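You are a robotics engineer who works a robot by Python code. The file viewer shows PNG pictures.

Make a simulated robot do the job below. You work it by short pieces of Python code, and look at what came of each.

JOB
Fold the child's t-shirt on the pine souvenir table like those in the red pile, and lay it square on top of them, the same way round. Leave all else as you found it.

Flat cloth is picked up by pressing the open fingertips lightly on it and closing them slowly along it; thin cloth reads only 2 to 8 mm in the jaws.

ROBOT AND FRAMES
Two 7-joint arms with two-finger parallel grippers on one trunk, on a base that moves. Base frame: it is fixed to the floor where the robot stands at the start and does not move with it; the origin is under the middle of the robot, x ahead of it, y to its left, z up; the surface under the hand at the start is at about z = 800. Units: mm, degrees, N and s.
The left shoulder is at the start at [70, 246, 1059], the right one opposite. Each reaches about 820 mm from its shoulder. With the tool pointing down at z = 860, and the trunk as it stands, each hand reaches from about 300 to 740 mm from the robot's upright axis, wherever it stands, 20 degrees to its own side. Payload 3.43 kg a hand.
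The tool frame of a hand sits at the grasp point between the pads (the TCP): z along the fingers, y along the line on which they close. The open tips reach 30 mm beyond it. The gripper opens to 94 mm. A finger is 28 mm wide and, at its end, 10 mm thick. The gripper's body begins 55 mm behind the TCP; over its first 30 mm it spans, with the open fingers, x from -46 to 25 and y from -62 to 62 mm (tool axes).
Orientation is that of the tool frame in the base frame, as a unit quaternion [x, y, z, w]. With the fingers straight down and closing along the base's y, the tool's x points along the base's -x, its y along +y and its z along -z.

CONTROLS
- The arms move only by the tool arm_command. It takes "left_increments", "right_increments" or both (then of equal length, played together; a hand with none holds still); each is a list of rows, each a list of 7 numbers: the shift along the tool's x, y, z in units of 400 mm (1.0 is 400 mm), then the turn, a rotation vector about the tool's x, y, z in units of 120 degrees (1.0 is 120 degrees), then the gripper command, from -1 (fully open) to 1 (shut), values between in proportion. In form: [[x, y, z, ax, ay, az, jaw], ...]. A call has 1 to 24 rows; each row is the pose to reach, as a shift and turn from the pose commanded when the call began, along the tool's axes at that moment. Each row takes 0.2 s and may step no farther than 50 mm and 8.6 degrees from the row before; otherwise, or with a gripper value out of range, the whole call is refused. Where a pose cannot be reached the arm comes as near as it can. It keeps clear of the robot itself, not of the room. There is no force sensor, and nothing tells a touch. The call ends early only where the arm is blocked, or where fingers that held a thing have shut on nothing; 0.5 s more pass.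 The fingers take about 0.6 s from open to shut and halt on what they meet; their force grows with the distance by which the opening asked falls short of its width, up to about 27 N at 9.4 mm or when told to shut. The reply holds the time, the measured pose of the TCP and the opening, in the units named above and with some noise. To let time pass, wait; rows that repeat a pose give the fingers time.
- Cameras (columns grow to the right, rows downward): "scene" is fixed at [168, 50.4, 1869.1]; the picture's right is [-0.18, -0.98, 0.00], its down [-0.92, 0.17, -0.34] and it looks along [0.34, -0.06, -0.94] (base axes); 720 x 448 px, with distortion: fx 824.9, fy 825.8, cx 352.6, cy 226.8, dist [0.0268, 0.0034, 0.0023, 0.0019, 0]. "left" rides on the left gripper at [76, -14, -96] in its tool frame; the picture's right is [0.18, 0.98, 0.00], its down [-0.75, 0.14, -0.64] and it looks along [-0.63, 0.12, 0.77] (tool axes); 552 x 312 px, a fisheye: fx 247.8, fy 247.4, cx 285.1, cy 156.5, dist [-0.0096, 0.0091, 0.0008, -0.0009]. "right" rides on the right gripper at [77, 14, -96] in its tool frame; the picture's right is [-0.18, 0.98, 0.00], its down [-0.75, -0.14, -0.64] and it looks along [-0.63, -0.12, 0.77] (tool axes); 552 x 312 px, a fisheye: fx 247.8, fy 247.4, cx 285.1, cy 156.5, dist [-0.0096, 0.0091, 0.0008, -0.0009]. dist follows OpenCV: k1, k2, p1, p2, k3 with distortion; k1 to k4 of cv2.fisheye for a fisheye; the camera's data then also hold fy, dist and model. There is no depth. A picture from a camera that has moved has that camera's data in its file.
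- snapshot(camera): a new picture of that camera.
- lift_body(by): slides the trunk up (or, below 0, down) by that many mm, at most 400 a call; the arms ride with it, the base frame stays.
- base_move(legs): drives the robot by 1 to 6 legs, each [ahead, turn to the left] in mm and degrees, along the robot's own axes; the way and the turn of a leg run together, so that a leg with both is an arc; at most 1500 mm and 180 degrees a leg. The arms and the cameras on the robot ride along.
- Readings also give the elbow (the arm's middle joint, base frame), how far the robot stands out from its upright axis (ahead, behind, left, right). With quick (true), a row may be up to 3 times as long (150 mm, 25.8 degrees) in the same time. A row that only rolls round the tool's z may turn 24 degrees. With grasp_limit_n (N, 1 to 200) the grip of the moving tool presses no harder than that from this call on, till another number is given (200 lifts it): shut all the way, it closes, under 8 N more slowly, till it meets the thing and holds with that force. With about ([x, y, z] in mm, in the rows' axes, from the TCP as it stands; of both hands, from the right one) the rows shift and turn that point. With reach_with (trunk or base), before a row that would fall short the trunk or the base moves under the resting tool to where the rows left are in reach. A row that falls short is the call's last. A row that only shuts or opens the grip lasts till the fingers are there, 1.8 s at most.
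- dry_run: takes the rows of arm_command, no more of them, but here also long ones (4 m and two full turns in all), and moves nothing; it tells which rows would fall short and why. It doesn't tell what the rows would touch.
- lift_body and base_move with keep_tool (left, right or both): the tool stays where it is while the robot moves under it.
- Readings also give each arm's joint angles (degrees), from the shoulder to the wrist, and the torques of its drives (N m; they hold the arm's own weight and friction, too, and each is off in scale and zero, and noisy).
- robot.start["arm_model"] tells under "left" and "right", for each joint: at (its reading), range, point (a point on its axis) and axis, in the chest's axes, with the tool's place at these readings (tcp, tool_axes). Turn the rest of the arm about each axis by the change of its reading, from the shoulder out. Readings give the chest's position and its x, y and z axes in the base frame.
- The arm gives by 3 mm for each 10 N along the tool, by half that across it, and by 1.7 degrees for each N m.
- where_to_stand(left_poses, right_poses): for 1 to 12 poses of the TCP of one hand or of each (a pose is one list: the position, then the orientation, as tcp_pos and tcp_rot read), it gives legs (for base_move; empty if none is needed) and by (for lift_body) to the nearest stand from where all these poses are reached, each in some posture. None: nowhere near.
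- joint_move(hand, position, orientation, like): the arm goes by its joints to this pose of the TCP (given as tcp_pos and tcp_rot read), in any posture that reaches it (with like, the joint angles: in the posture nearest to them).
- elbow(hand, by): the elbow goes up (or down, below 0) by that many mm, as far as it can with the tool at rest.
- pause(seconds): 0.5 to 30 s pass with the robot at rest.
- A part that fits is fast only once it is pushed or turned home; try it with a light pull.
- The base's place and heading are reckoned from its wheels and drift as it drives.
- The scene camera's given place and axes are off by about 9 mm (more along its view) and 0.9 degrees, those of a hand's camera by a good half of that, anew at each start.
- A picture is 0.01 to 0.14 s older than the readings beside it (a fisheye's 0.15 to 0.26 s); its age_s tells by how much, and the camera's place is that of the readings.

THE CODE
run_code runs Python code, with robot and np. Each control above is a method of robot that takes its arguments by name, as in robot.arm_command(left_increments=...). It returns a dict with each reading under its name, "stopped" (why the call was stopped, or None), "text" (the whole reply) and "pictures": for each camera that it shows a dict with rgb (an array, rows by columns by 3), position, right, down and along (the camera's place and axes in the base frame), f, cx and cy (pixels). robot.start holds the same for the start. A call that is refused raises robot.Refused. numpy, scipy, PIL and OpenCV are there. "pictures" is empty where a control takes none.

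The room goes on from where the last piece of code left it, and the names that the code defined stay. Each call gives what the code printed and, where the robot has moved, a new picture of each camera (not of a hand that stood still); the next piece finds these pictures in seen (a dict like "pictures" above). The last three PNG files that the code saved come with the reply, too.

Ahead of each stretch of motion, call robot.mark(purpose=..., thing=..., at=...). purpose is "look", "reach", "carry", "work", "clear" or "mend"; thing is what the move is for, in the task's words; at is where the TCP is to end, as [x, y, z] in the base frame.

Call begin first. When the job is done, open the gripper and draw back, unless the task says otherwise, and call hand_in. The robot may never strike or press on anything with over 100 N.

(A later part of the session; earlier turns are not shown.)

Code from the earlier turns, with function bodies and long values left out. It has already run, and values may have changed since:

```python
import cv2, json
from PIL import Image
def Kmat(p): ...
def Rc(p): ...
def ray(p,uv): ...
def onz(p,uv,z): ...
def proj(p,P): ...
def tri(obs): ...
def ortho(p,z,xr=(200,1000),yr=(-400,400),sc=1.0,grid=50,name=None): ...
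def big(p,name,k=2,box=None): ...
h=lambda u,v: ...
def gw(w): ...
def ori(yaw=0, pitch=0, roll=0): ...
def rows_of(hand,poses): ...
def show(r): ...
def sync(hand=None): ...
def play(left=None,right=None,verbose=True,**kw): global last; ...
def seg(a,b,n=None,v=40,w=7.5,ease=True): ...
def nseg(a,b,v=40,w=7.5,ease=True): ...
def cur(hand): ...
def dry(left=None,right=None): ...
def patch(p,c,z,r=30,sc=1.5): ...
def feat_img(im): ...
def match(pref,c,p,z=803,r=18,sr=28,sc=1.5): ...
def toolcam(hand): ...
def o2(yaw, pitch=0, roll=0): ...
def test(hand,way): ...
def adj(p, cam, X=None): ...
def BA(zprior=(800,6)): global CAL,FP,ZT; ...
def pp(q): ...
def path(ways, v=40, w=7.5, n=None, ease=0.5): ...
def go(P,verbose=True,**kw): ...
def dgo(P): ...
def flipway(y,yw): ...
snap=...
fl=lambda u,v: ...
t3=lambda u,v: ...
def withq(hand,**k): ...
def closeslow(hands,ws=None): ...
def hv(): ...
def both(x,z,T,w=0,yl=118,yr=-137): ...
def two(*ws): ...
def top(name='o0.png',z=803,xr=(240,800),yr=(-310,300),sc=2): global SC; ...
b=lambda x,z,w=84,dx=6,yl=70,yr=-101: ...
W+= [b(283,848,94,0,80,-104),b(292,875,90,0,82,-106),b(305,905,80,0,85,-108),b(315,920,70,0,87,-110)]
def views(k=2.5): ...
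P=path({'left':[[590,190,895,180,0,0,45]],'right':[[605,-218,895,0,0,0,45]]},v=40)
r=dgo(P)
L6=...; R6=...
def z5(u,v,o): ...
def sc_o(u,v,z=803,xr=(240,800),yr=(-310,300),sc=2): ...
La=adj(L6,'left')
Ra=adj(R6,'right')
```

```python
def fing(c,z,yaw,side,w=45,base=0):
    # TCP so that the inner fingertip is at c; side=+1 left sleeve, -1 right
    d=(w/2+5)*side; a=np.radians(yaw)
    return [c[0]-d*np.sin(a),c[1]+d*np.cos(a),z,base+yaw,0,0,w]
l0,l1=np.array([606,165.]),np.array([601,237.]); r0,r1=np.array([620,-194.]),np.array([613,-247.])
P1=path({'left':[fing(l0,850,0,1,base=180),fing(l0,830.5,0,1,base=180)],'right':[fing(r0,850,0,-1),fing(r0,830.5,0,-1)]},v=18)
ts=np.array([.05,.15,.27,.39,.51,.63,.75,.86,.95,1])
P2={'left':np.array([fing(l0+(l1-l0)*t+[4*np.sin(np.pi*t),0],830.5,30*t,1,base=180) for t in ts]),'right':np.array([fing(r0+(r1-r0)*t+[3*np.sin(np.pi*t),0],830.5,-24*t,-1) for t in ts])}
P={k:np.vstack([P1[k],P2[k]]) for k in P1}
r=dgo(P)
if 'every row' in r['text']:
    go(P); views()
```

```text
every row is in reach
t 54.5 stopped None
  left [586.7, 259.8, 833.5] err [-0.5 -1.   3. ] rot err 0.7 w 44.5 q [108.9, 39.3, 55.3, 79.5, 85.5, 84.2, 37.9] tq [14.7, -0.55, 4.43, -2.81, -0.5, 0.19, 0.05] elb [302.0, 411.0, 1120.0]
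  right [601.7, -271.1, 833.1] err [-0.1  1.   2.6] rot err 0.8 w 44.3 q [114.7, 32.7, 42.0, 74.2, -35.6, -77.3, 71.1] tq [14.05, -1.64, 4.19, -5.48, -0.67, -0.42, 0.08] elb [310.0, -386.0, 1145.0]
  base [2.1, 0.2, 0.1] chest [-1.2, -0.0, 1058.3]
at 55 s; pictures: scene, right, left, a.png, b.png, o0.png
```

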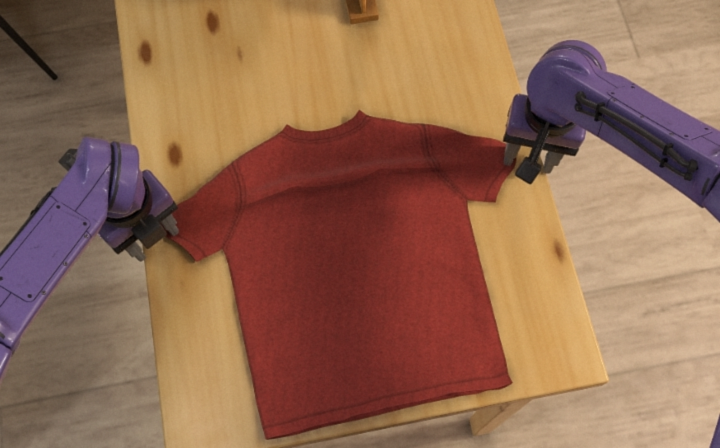

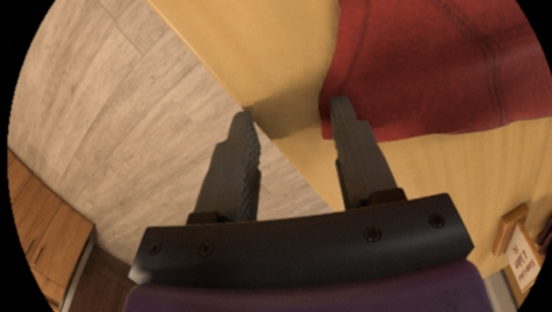

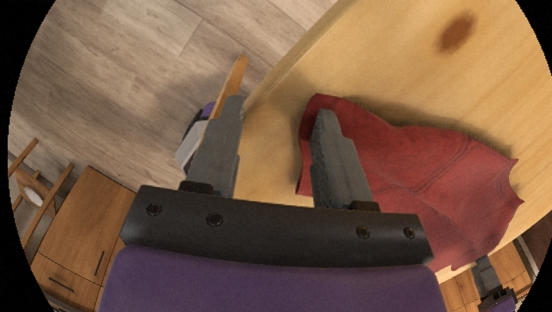

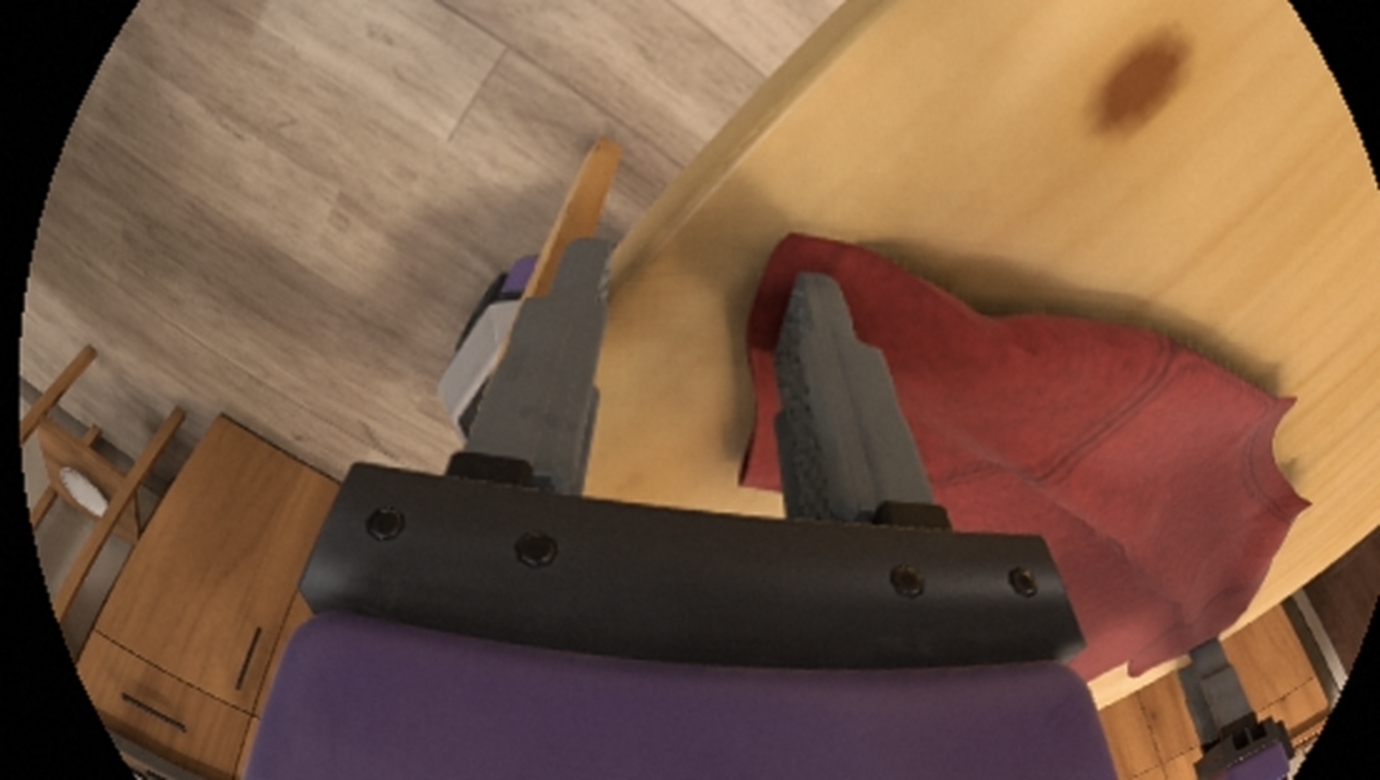

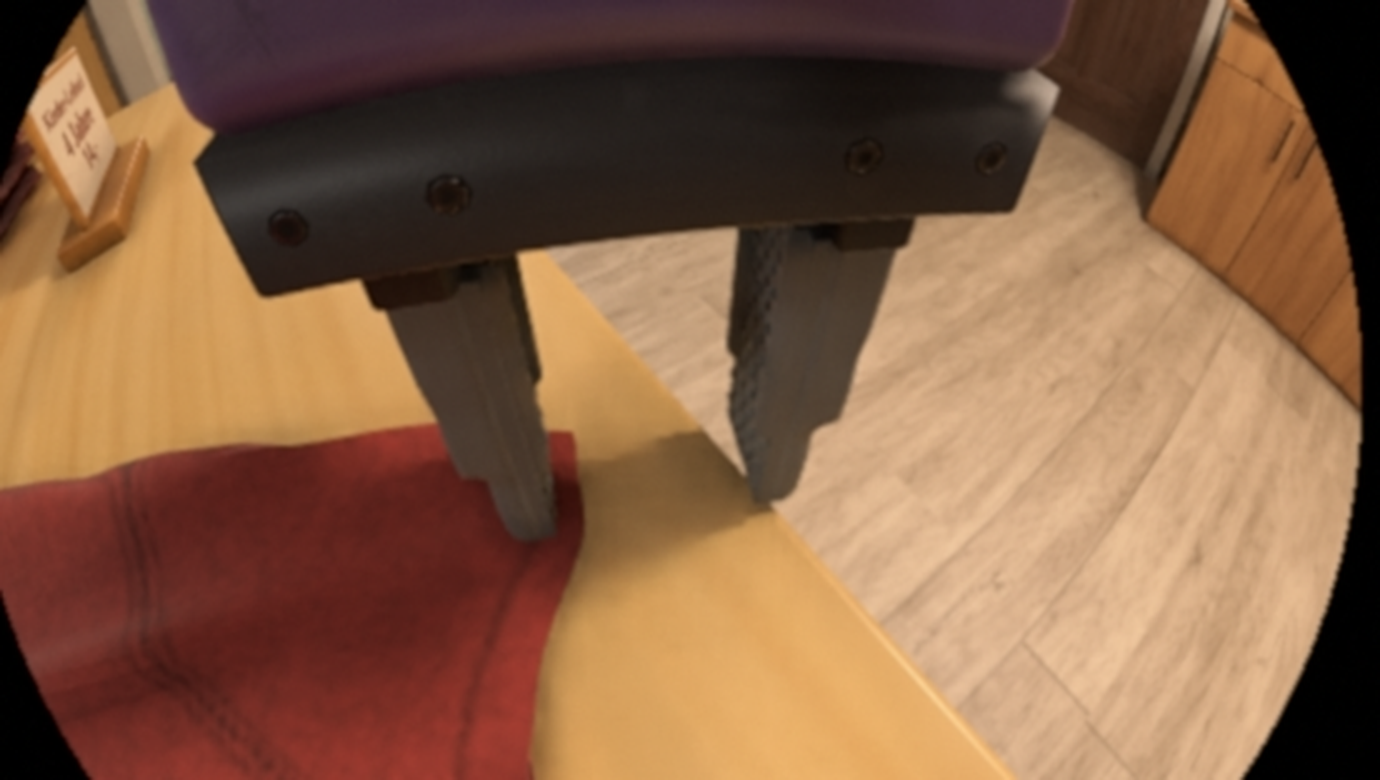

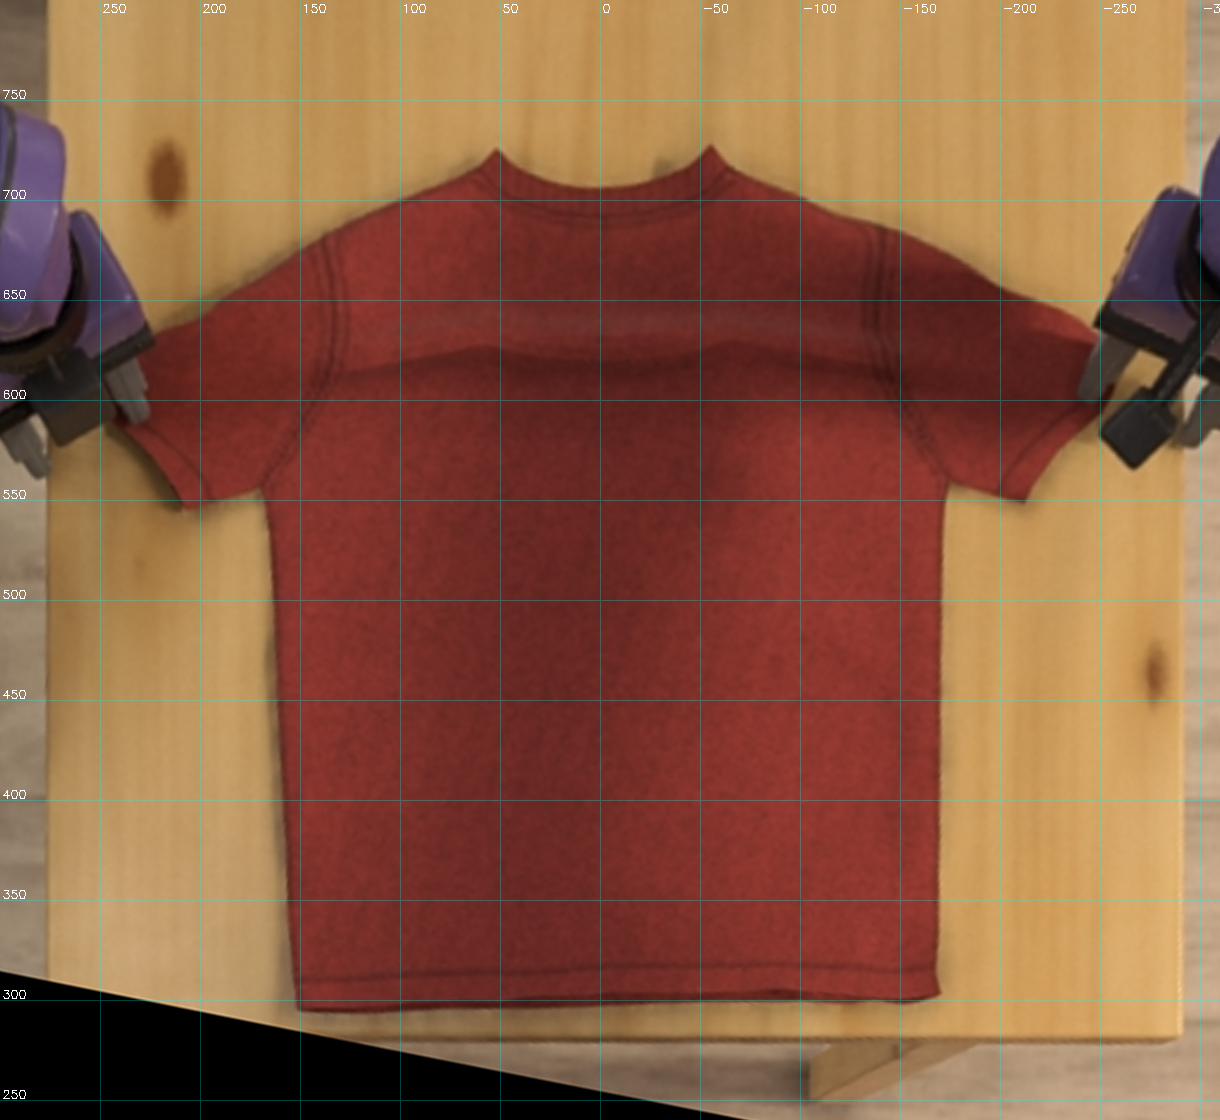

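```python
P=path({'left':[withq('left',z=850,dy=-3),[640,185,880,190,5,0,45]],'right':[withq('right',z=850,dy=3),[645,-190,880,-8,5,0,45]]},v=30)
r=dgo(P)
if 'every row' in r['text']:
    robot.mark(purpose='mend',thing="smooth the ridge in the back of the child's t-shirt",at=[640,185,880])
    go(P); views()
```

```text
every row is in reach
t 56.1 stopped None
  left [639.3, 184.8, 880.0] err [-0.7 -0.2  0. ] rot err 0.1 w 43.9 q [108.6, 24.9, 59.1, 66.1, 87.0, 86.8, 19.2] tq [18.9, -1.56, 6.86, -3.95, -0.06, -0.2, 0.1] elb [334.0, 345.0, 1131.0]
  right [644.4, -189.5, 879.9] err [-0.6  0.5 -0.1] rot err 0.2 w 43.7 q [113.2, 21.0, 48.8, 64.1, -34.3, -81.7, 61.9] tq [18.78, -0.87, 6.46, -5.47, -0.22, 0.25, 0.04] elb [334.0, -329.0, 1150.0]
  base [2.1, 0.2, 0.1] chest [0.1, 0.1, 1058.3]
at 56 s; pictures: scene, right, left, a.png, b.png, o0.png
```

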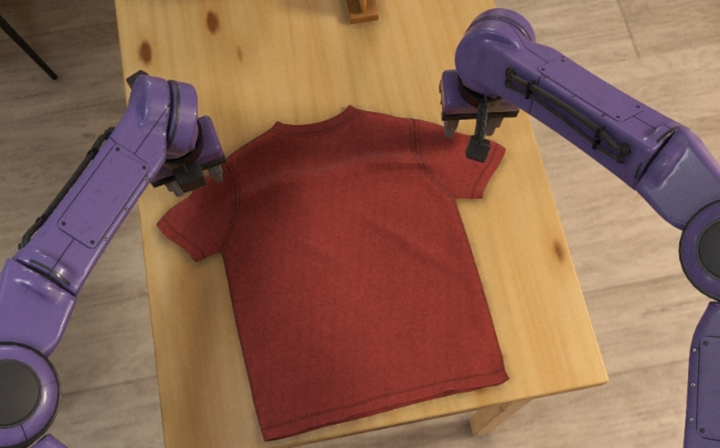

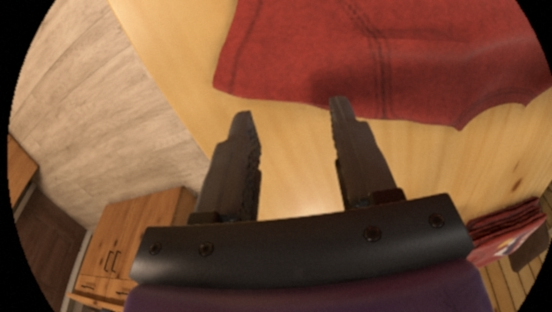

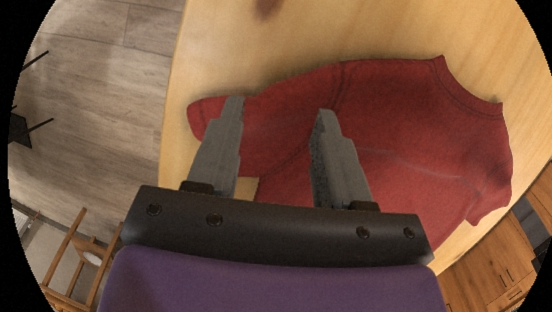

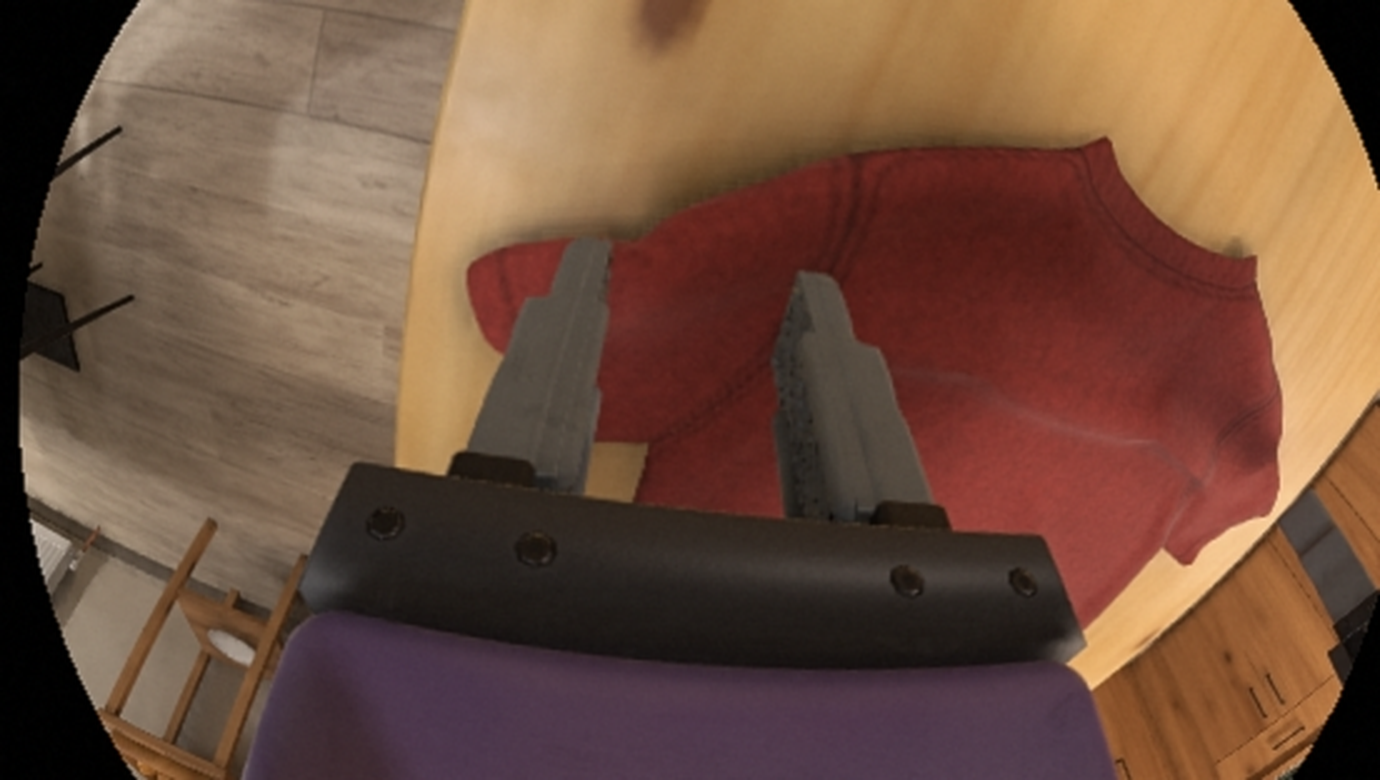

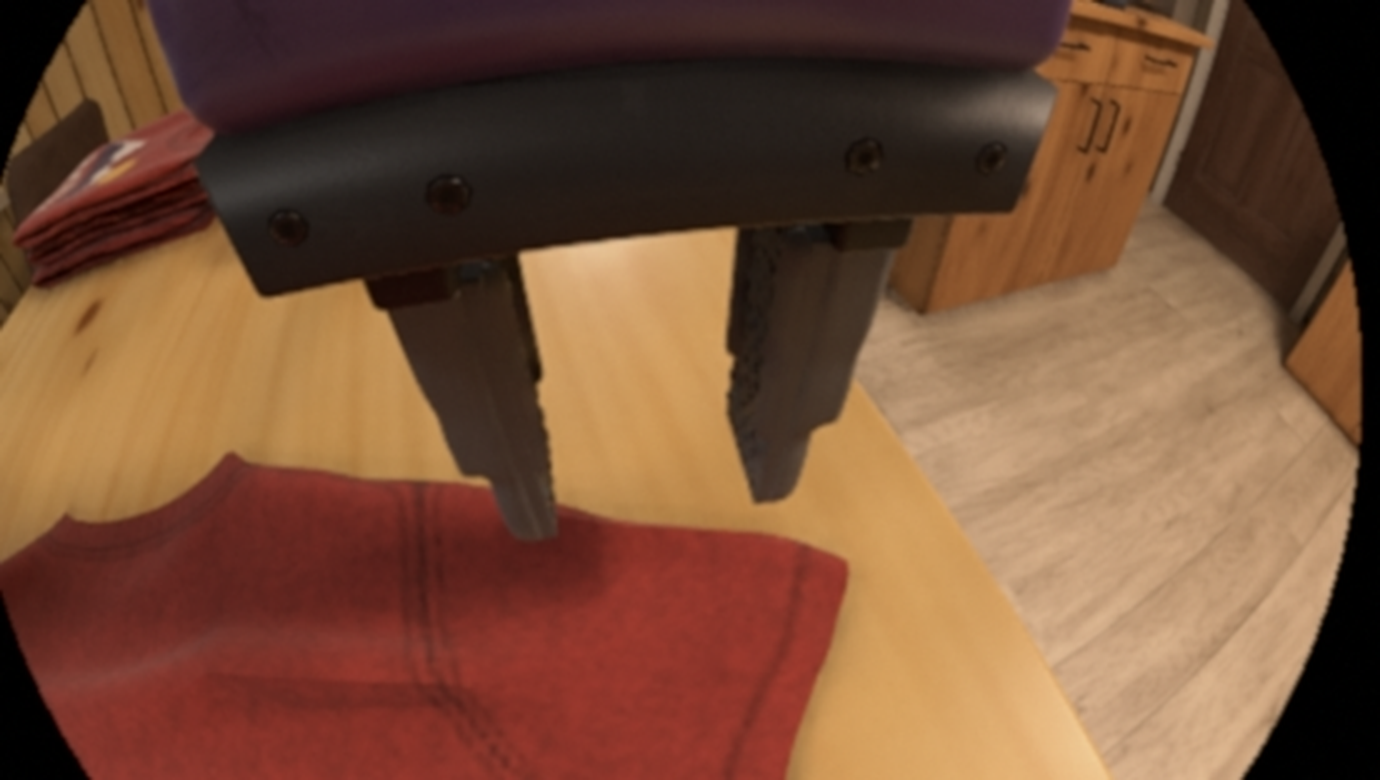

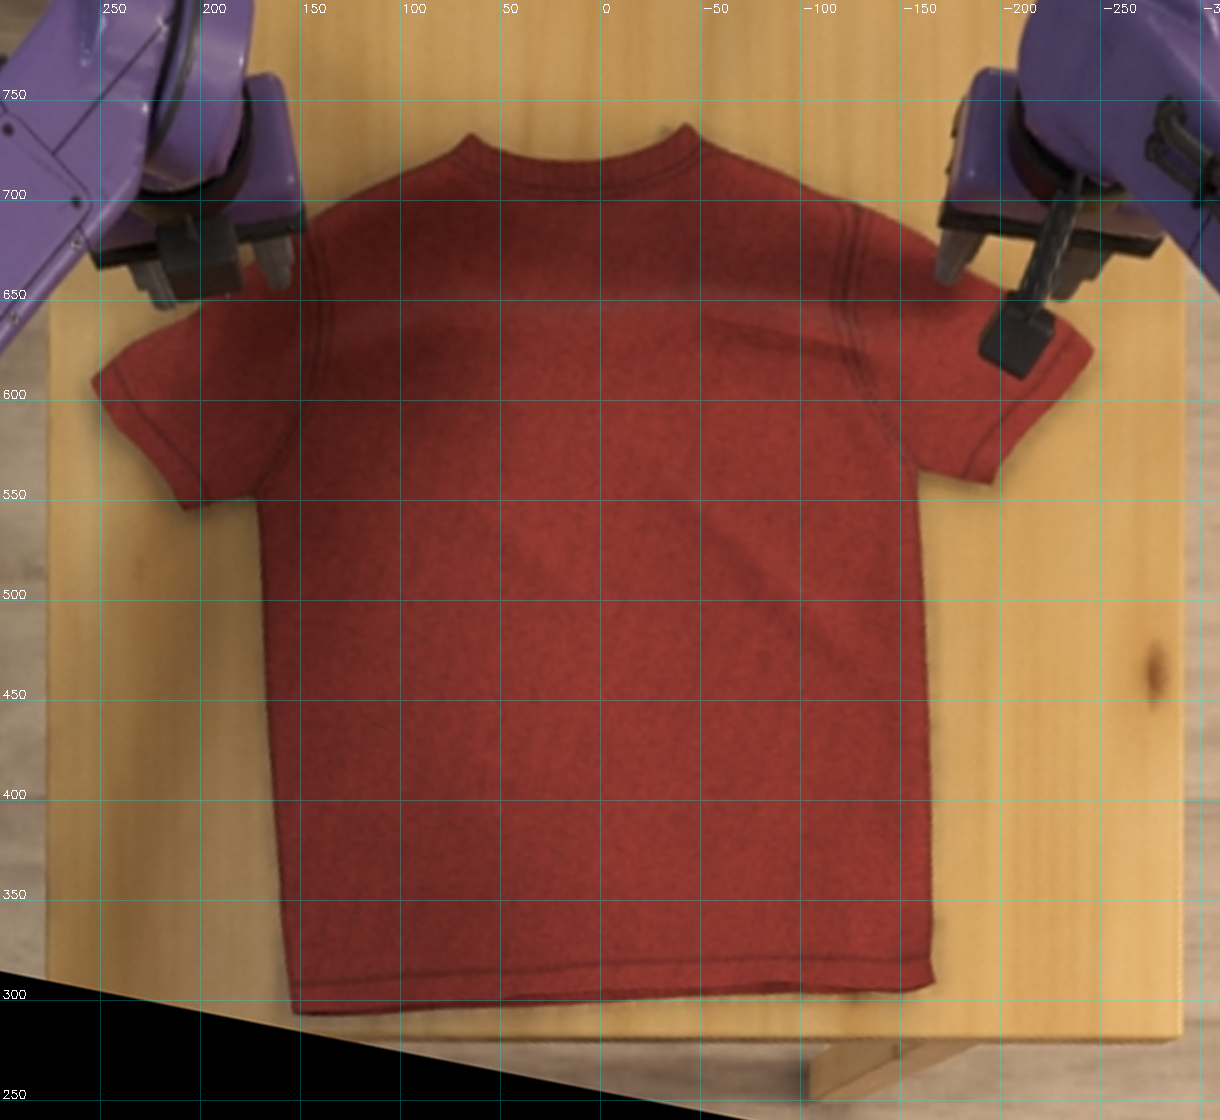

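```python
T=10
Wl=[[672,118,858,183,T,0,45],[676,108,838,182,T,0,45],[677,107,832,182,T,0,45]]; Wr=[[680,-98,858,1,T,0,45],[684,-87,838,2,T,0,45],[685,-86,832,2,T,0,45]]
P1=path({'left':Wl,'right':Wr},v=22)
P2={k:np.array([P1[k][-1]+[d,0,dz,0,0,0,0] for d,dz in((0.5,-0.7),(5,-.7),(10,-.7),(15,-.7),(15.5,4),(15,16),(10,40))]) for k in P1}
P={k:np.vstack([P1[k],P2[k]]) for k in P1}
r=dgo(P)
if 'every row' in r['text']:
    go(P); views()
```

```text
every row is in reach
t 59.6 stopped None
  left [687.7, 107.2, 871.8] err [ 0.7  0.2 -0.2] rot err 0.2 w 43.9 q [101.4, 7.4, 61.8, 44.2, 86.9, 85.6, 10.2] tq [21.3, -0.12, 4.85, -4.07, -0.06, -0.09, 0.01] elb [358.0, 258.0, 1102.0]
  right [695.6, -86.1, 871.5] err [ 0.6 -0.1 -0.5] rot err 0.3 w 43.7 q [101.4, -0.4, 53.2, 34.5, -32.9, -84.8, 51.5] tq [20.2, 0.28, 4.34, -6.52, -0.08, 0.1, 0.11] elb [357.0, -221.0, 1098.0]
  base [2.1, 0.2, 0.1] chest [0.7, -0.0, 1058.4]
at 60 s; pictures: scene, right, left, a.png, b.png, o0.png
```

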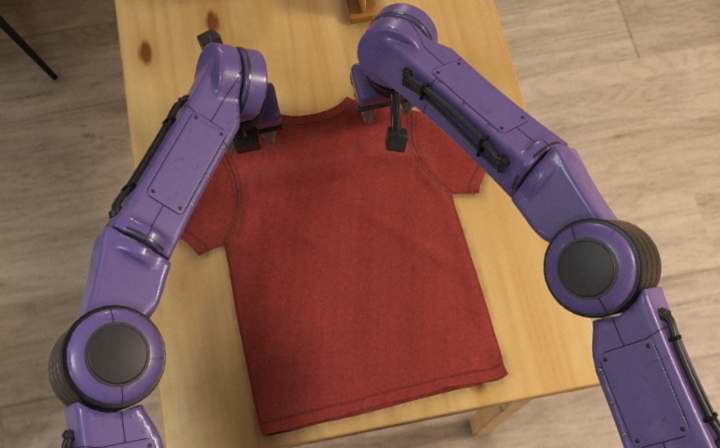

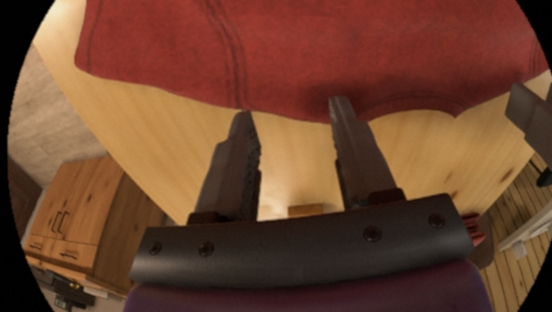

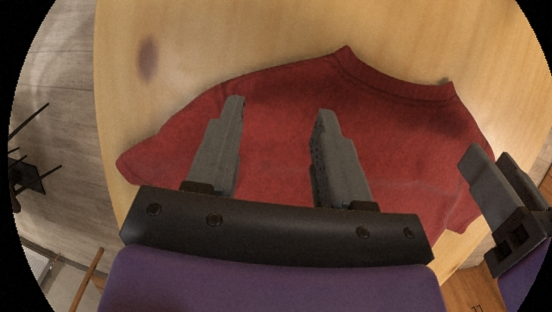

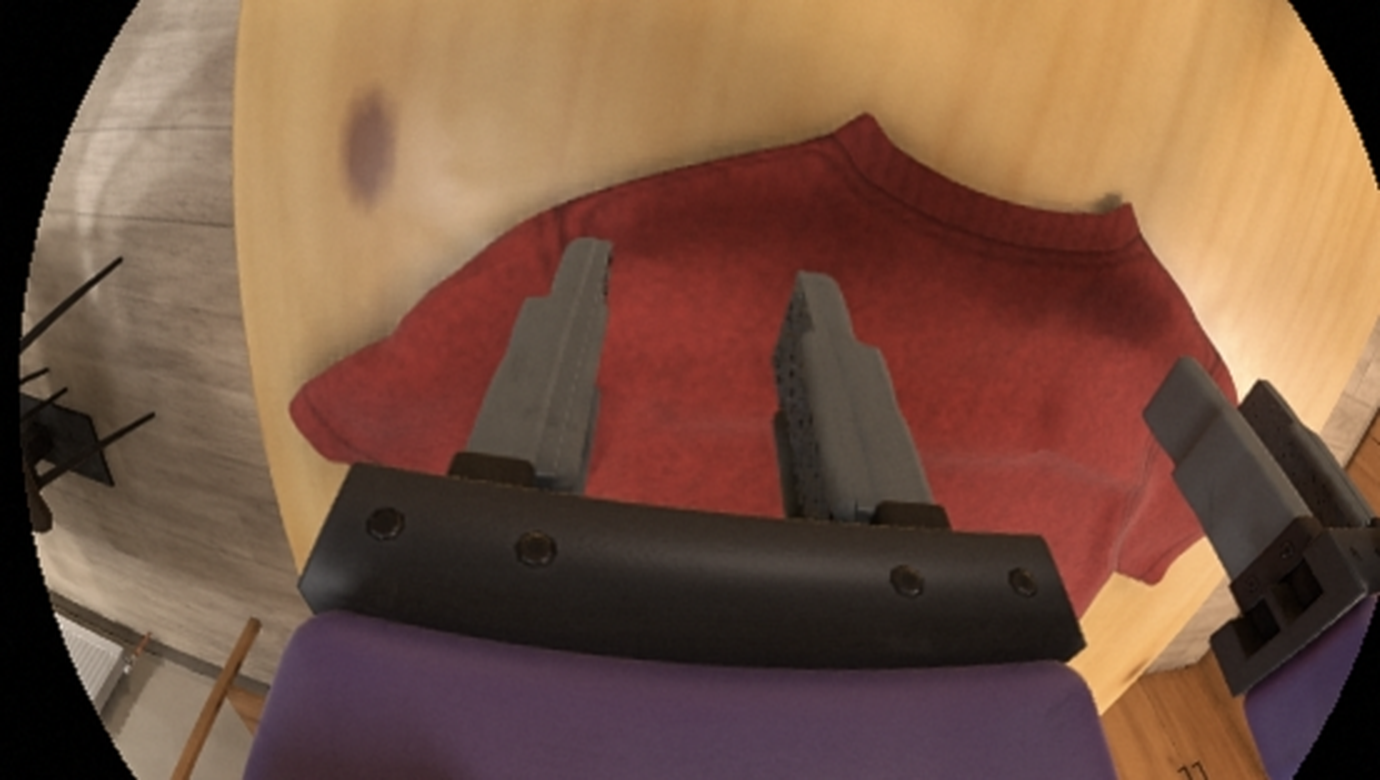

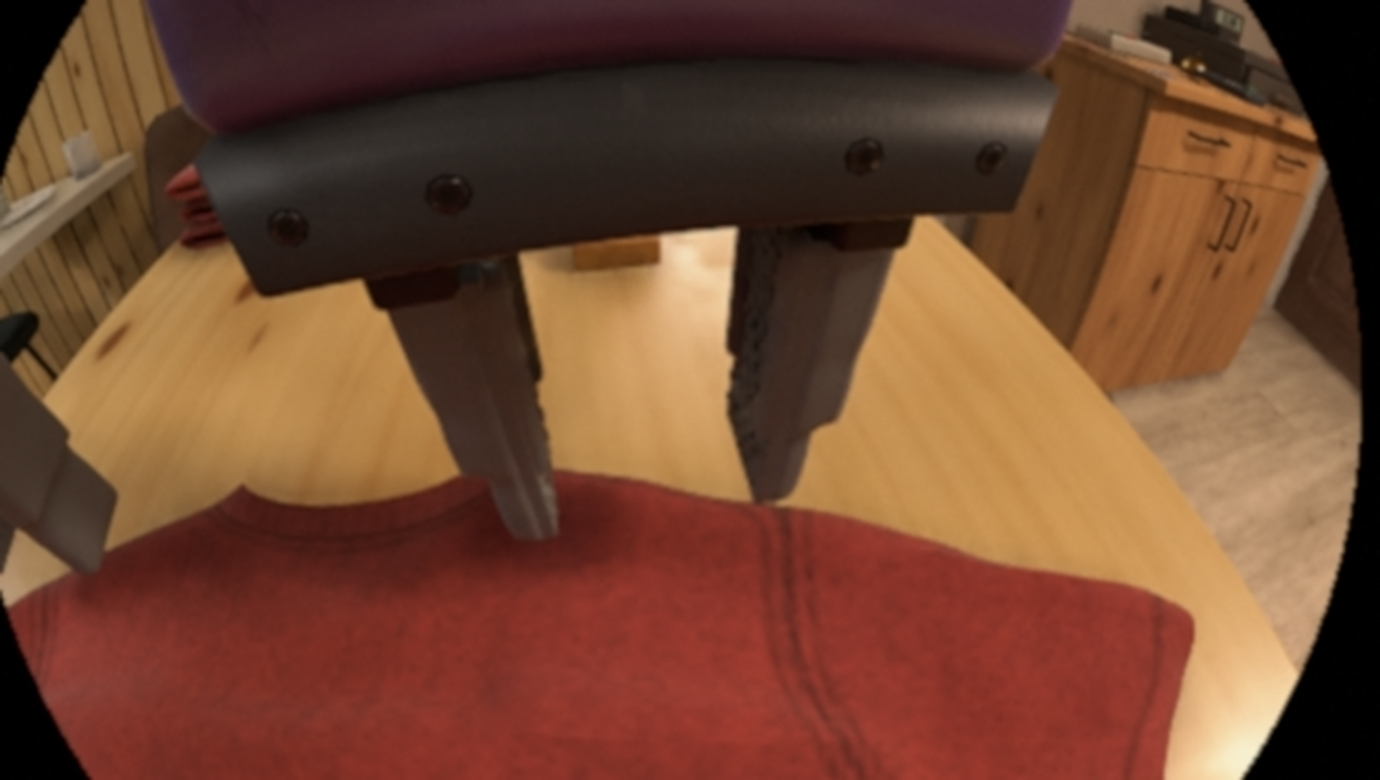

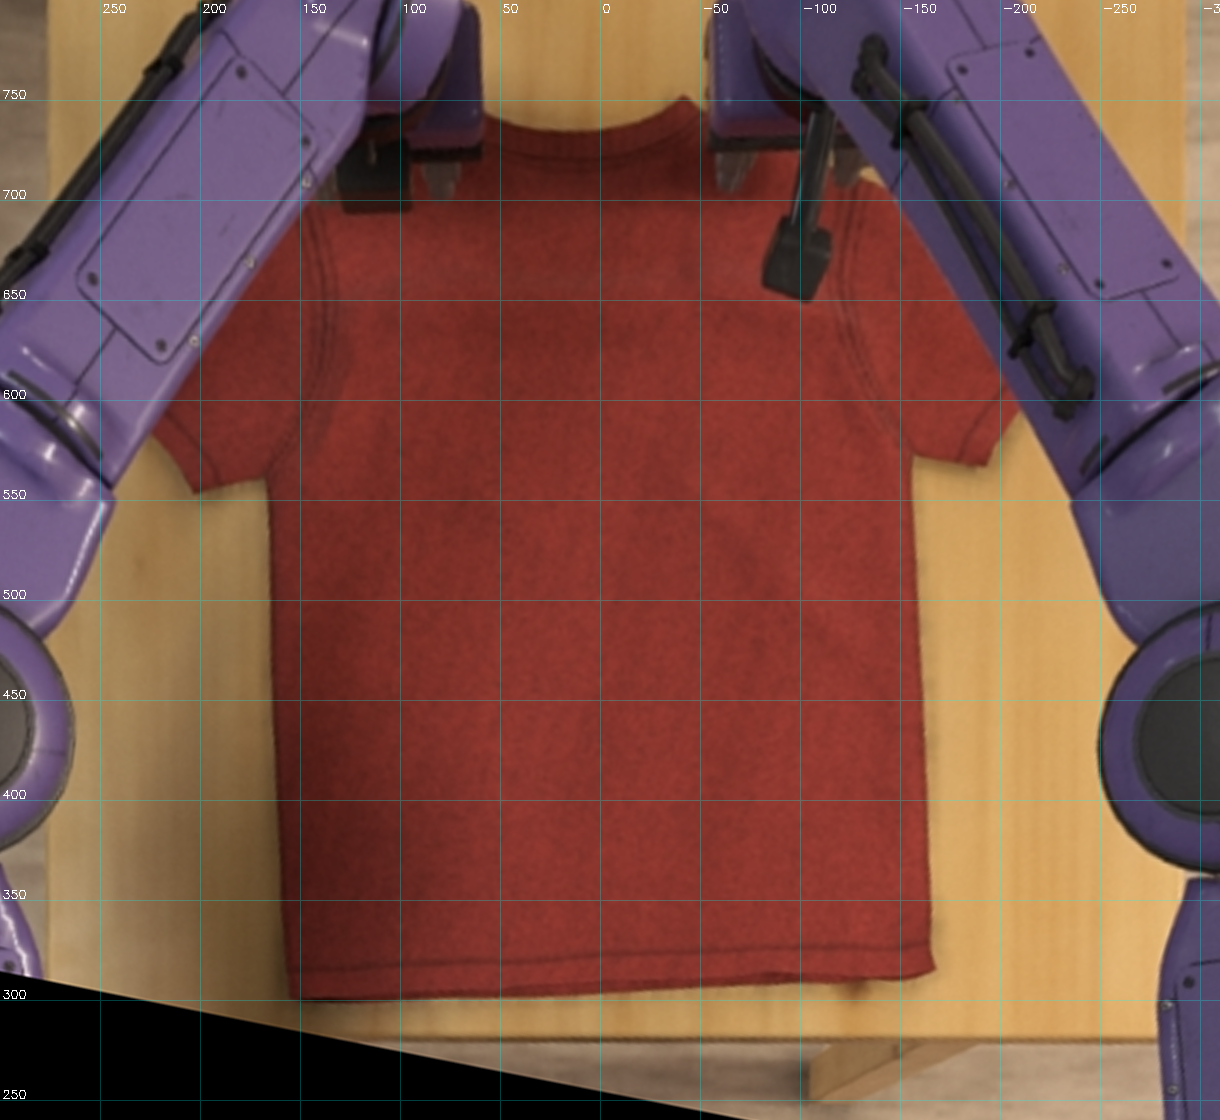

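```python
La=adj(snap('left'),'left');Ra=adj(snap('right'),'right')
t25=lambda u,v:((u+.5)/2.5-.5,(v+.5)/2.5-.5)
print('tipL',onz(La,t25(290,408),805),'collars',onz(La,[t25(867,113),t25(1130,204)],803))
print('tipR',onz(Ra,fl(*t25(1193,620)),805))
W={'left':[[655,185,880,182,13,0,38],[620,226,868,182,14,0,32],[617,227,858,182,14,0,32]],'right':[[500,-40,895,2,4,0,38],[340,115,880,2,0,0,32],[323,136,856,2,0,0,32]]}
P=path(W,v=40)
ext={'left':np.array([[617,227,832,182,14,0,32],[620,105,930,182,14,0,0],[624,-25,845,182,14,0,0],[624,-70,845,182,14,0,30]]),'right':np.array([[323,136,831,2,0,0,32],[323,95,865,2,0,0,0],[325,60,845,2,0,0,0],[325,10,845,2,0,0,30]])}
print(len(P['left']))
r=dgo({k:np.vstack([P[k],ext[k]]) for k in P})
if 'every row' in r['text']:
    robot.mark(purpose='reach',thing="left sleeve and hem corner of the child's t-shirt",at=[617,227,832])
    go(P); views()
```

```text
tipL [[608.71301419 253.12503667 805.        ]] collars [[748.26509224  65.84711225 803.        ]
 [751.62523788 -43.09218915 803.        ]]
tipR [[ 630.98336602 -250.54365715  805.        ]]
13
every row is in reach
t 62.8 stopped None
  left [616.6, 226.7, 857.9] err [-0.4 -0.3 -0.1] rot err 0.2 w 31.9 q [111.1, 38.6, 57.2, 85.0, 78.5, 73.5, 24.2] tq [17.05, -1.41, 7.86, -3.32, -0.13, -0.24, 0.01] elb [302.0, 407.0, 1131.0]
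  right [323.0, 136.2, 856.8] err [0.  0.2 0.8] rot err 0.1 w 32.8 q [128.6, -14.1, 62.8, 97.1, -31.5, -65.5, 104.5] tq [10.49, 5.67, 5.8, -5.7, -0.16, 0.22, 0.05] elb [293.0, -150.0, 1219.0]
  base [2.1, 0.2, 0.1] chest [0.2, -0.0, 1058.6]
at 63 s; pictures: scene, right, left, a.png, b.png, o0.png
```

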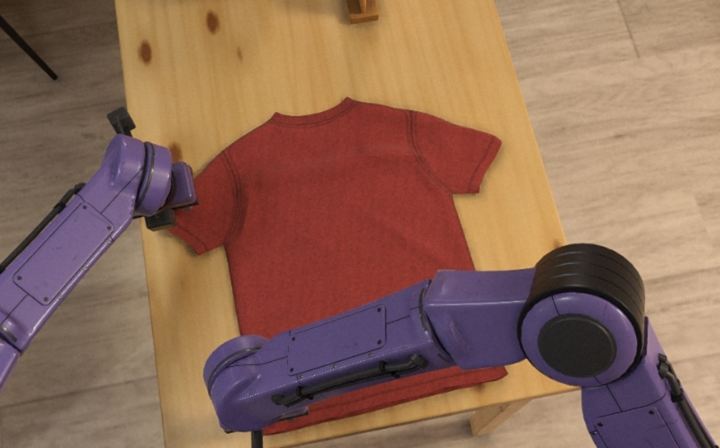

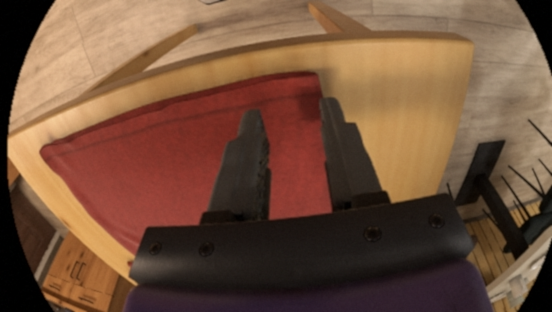

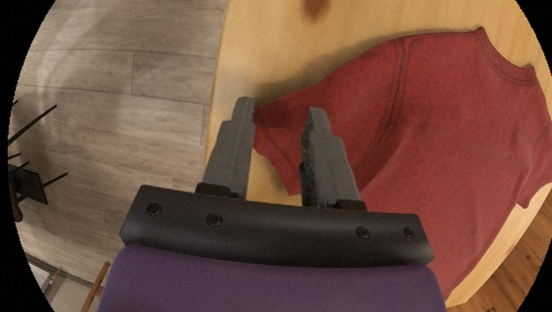

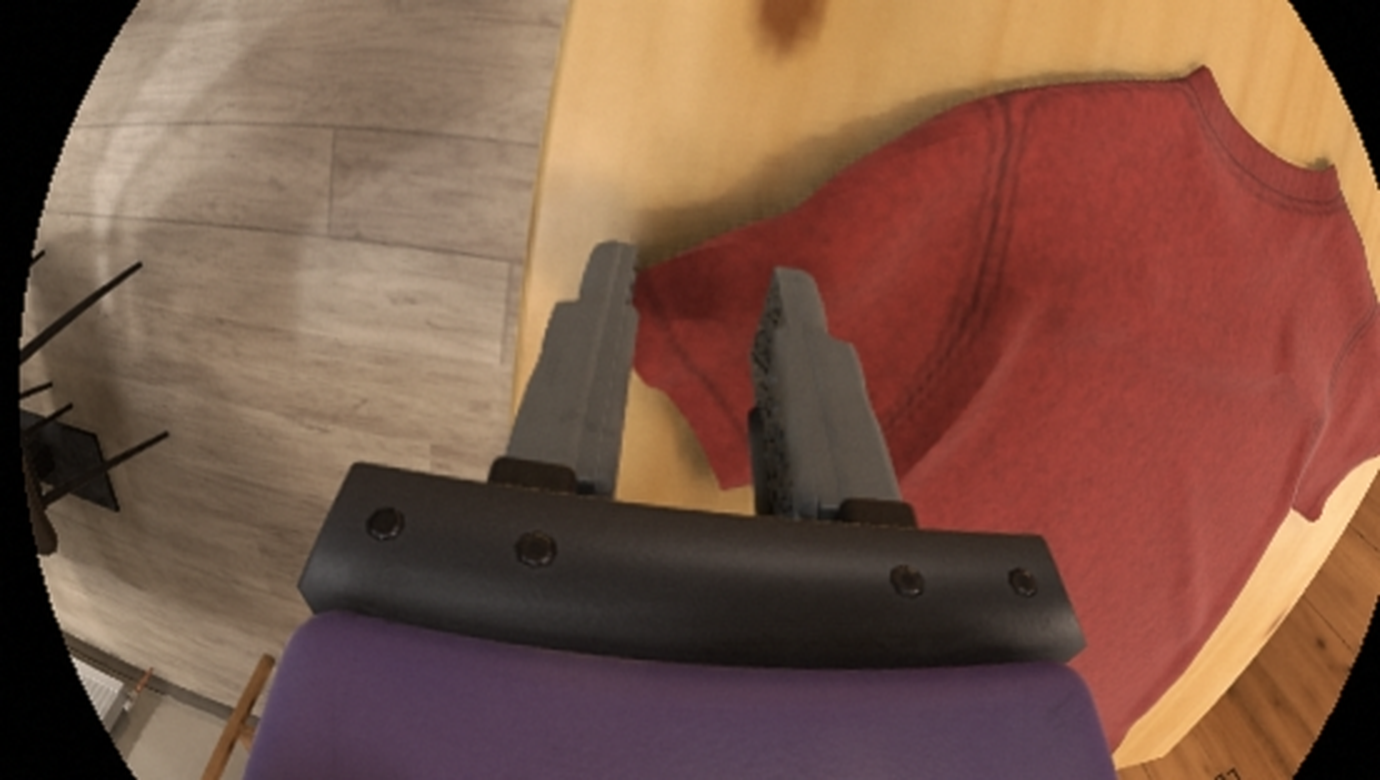

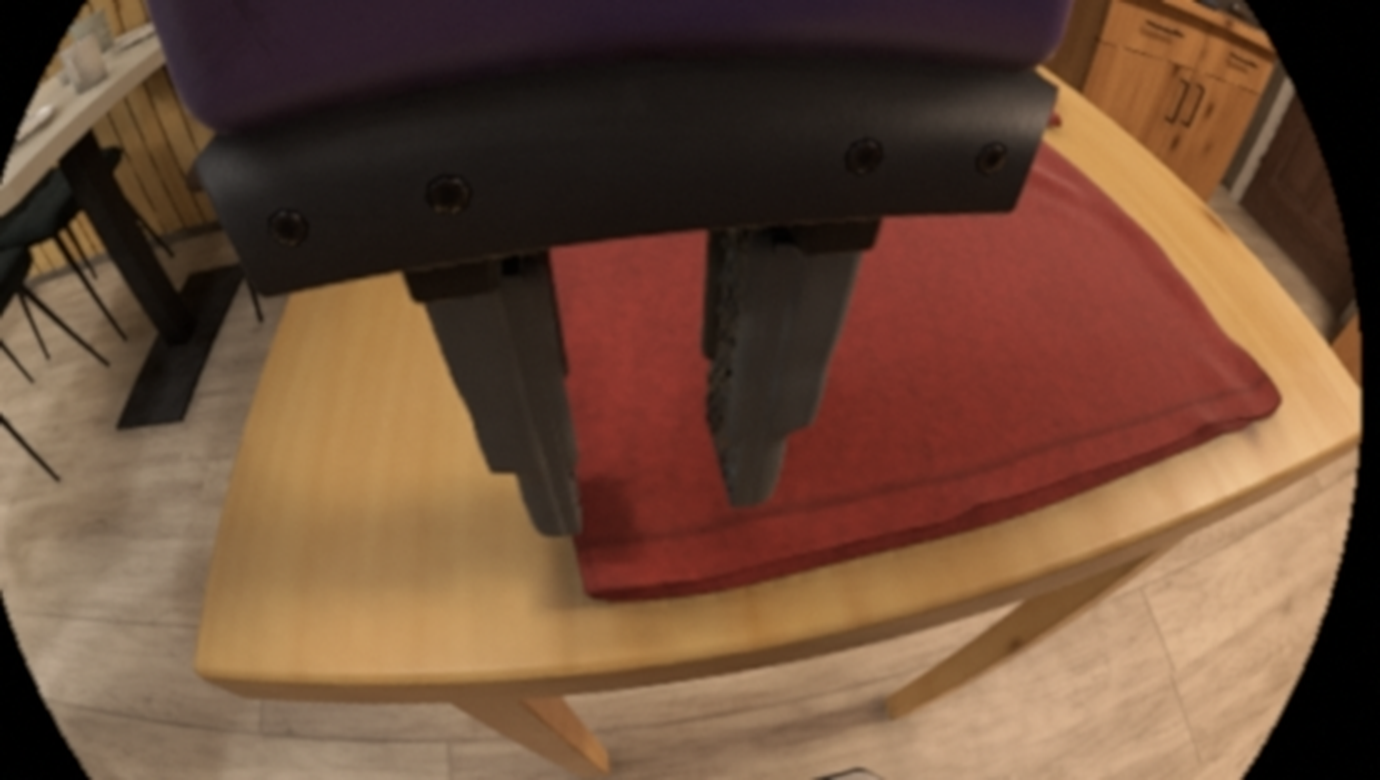

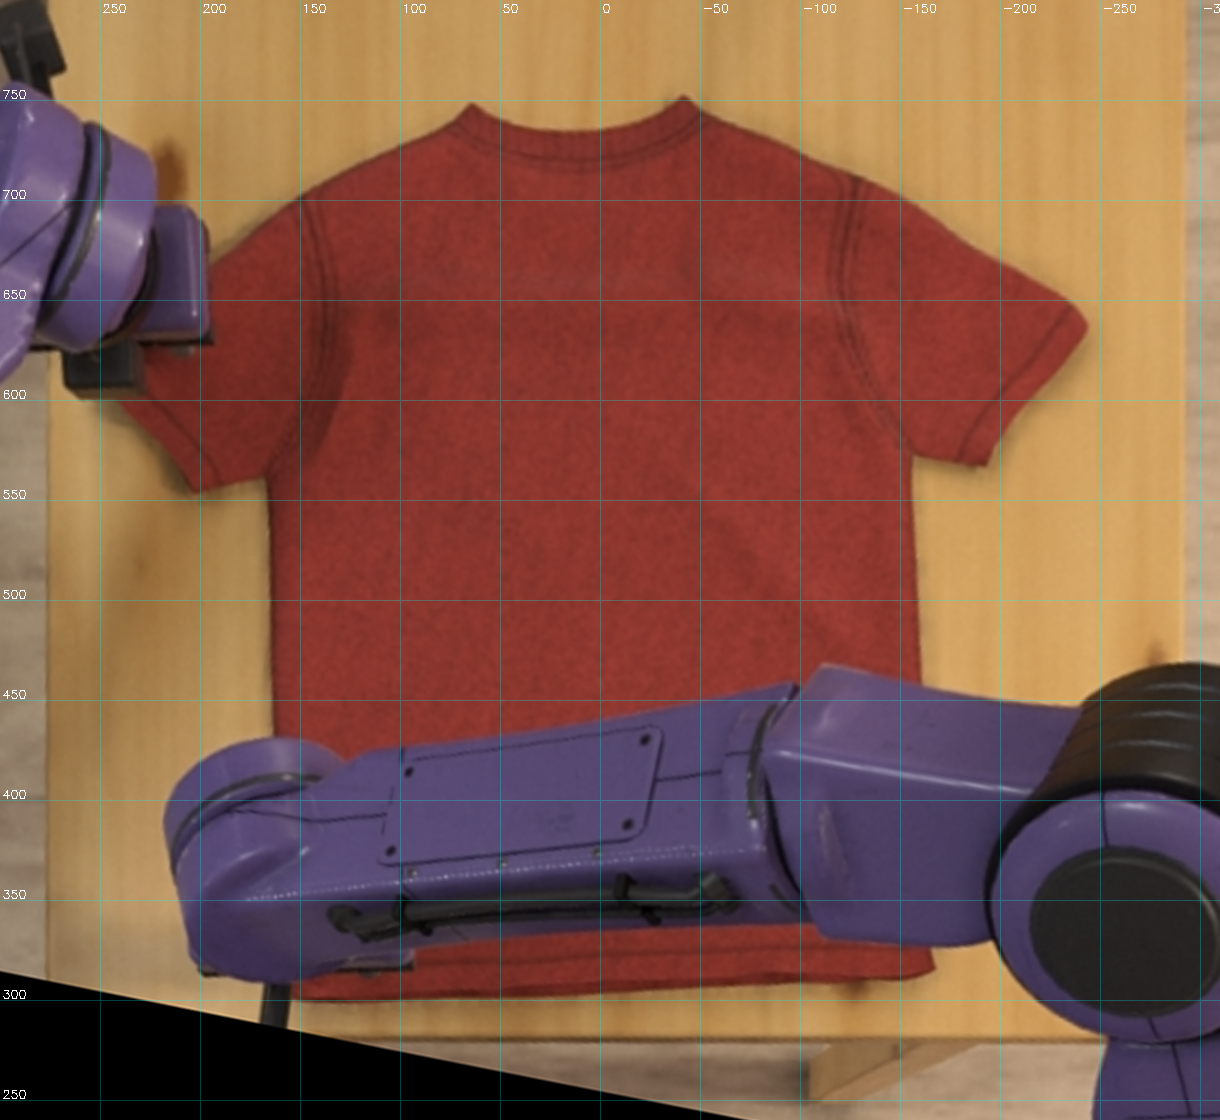

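```python
def foot(hand,q,span=70,z=804,sc=6,pic=None):
    p=adj(pic or snap(hand),hand); c=np.array(q[:2]); xr=(c[0]-span,c[0]+span); yr=(c[1]-span,c[1]+span)
    im=ortho(p,z,xr,yr,sc,grid=20); pos,R,_=pp(q)
    for sg in(1,-1):
        pts=np.array([[13.5,sg*q[6]/2,30],[-13.5,sg*q[6]/2,30],[-13.5,sg*(q[6]/2+10),30],[13.5,sg*(q[6]/2+10),30]])
        W=R.apply(pts)+pos; px=np.c_[(yr[1]-W[:,1])*sc,(xr[1]-W[:,0])*sc].round().astype(np.int32)
        cv2.polylines(im,[px],True,(0,255,0),1)
    return im
def foots(ql,qr,name='a.png',**k): Image.fromarray(np.hstack([foot('left',ql,**k)[:838,:838],foot('right',qr,**k)[:838,:838]])).save(name)
ql=[614,229,831,182,14,0,32]; qr=[321,135,830.5,2,0,0,32]
foots(ql,qr)
```

```text
at 63 s; pictures: a.png
```

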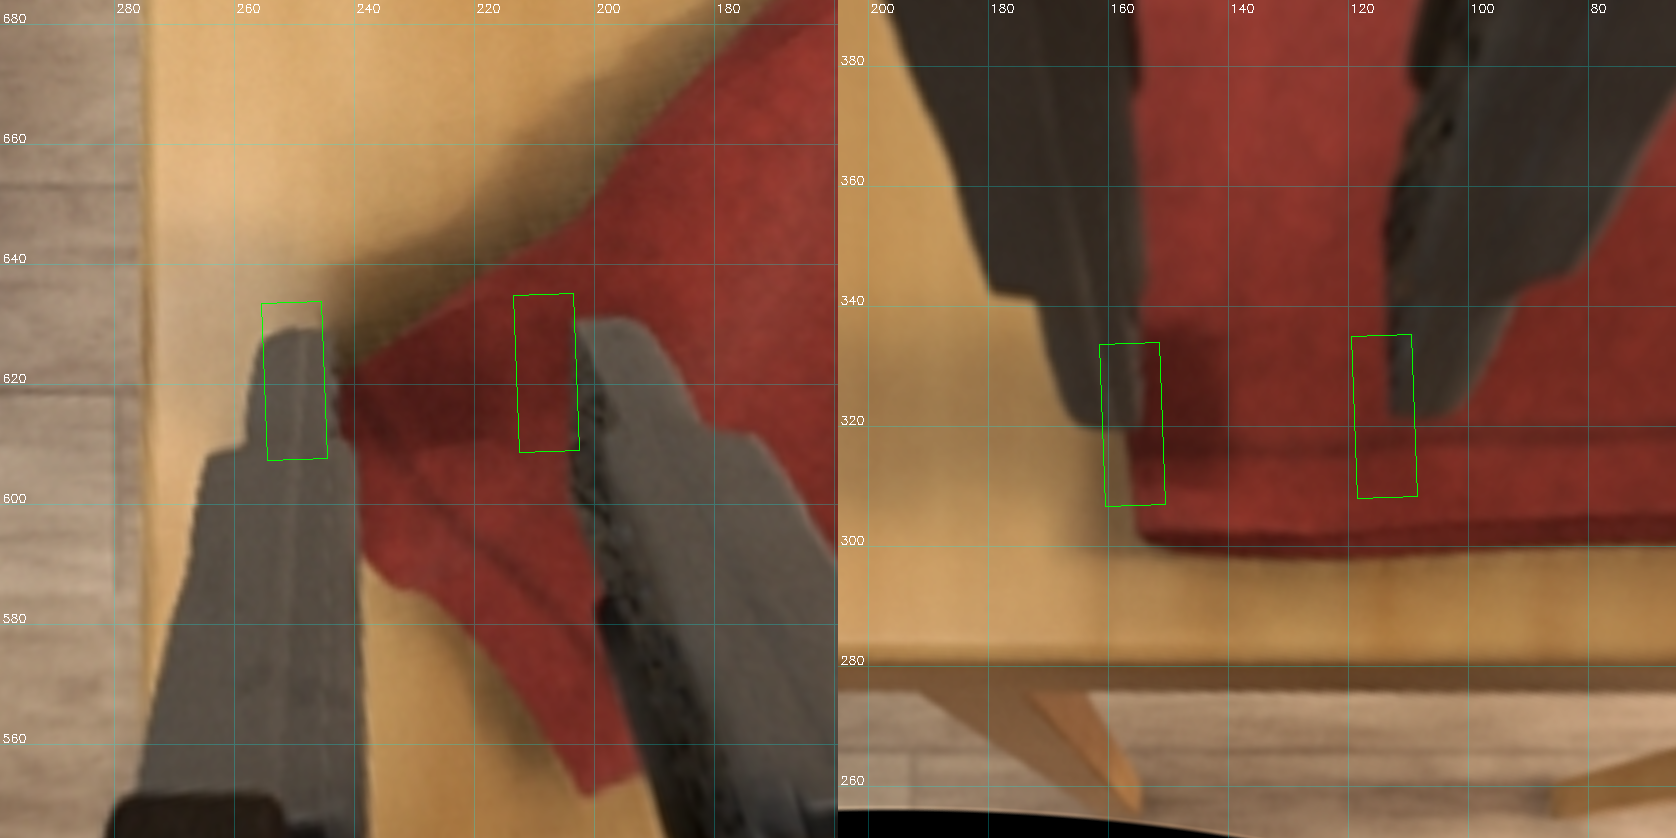

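```python
def pinch_rows(hand,q,inward,ws=(27,22,17,12,7,0),wend=3.5):
    # descend to q, then close with the inner finger standing still; inward = unit xy
    q=np.array(q,float); rows=[]; w0=q[6]
    for w in ws:
        a=q.copy(); a[:2]+=np.array(inward)*(w0-max(w,wend))/2; a[6]=w; rows.append(a)
    return np.array(rows)
ql=[612,226,832.5,182,14,0,32]; qr=[321,135,830.5,2,0,0,32]
P1=path({'left':[ql],'right':[qr]},v=11,ease=0)
inw=np.array([0.035,-1])
P={'left':np.vstack([P1['left'],pinch_rows('left',ql,inw)]),'right':np.vstack([P1['right'],pinch_rows('right',qr,inw)])}
robot.mark(purpose='work',thing="pinch the left sleeve and hem corner of the child's t-shirt",at=[612,212,832])
go(P); hv()
```

```text
t 65.2 stopped None
  left [611.6, 212.1, 835.3] err [-0.9  0.3  2.8] rot err 0.3 w 3.8 q [108.8, 37.0, 57.0, 85.8, 76.8, 71.0, 28.6] tq [14.06, -2.63, 6.4, -1.93, 0.17, -0.21, 0.1] elb [308.0, 401.0, 1122.0]
  right [320.2, 121.7, 832.9] err [-1.3  1.   2.4] rot err 0.4 w 3.4 q [127.5, -13.4, 60.2, 100.5, -35.7, -60.5, 104.5] tq [9.87, 4.72, 3.94, -3.85, -0.09, -0.23, 0.07] elb [298.0, -154.0, 1214.0]
  base [2.1, 0.2, 0.1] chest [-1.0, 0.2, 1058.1]
at 65 s; pictures: scene, right, left, a.png, b.png
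```

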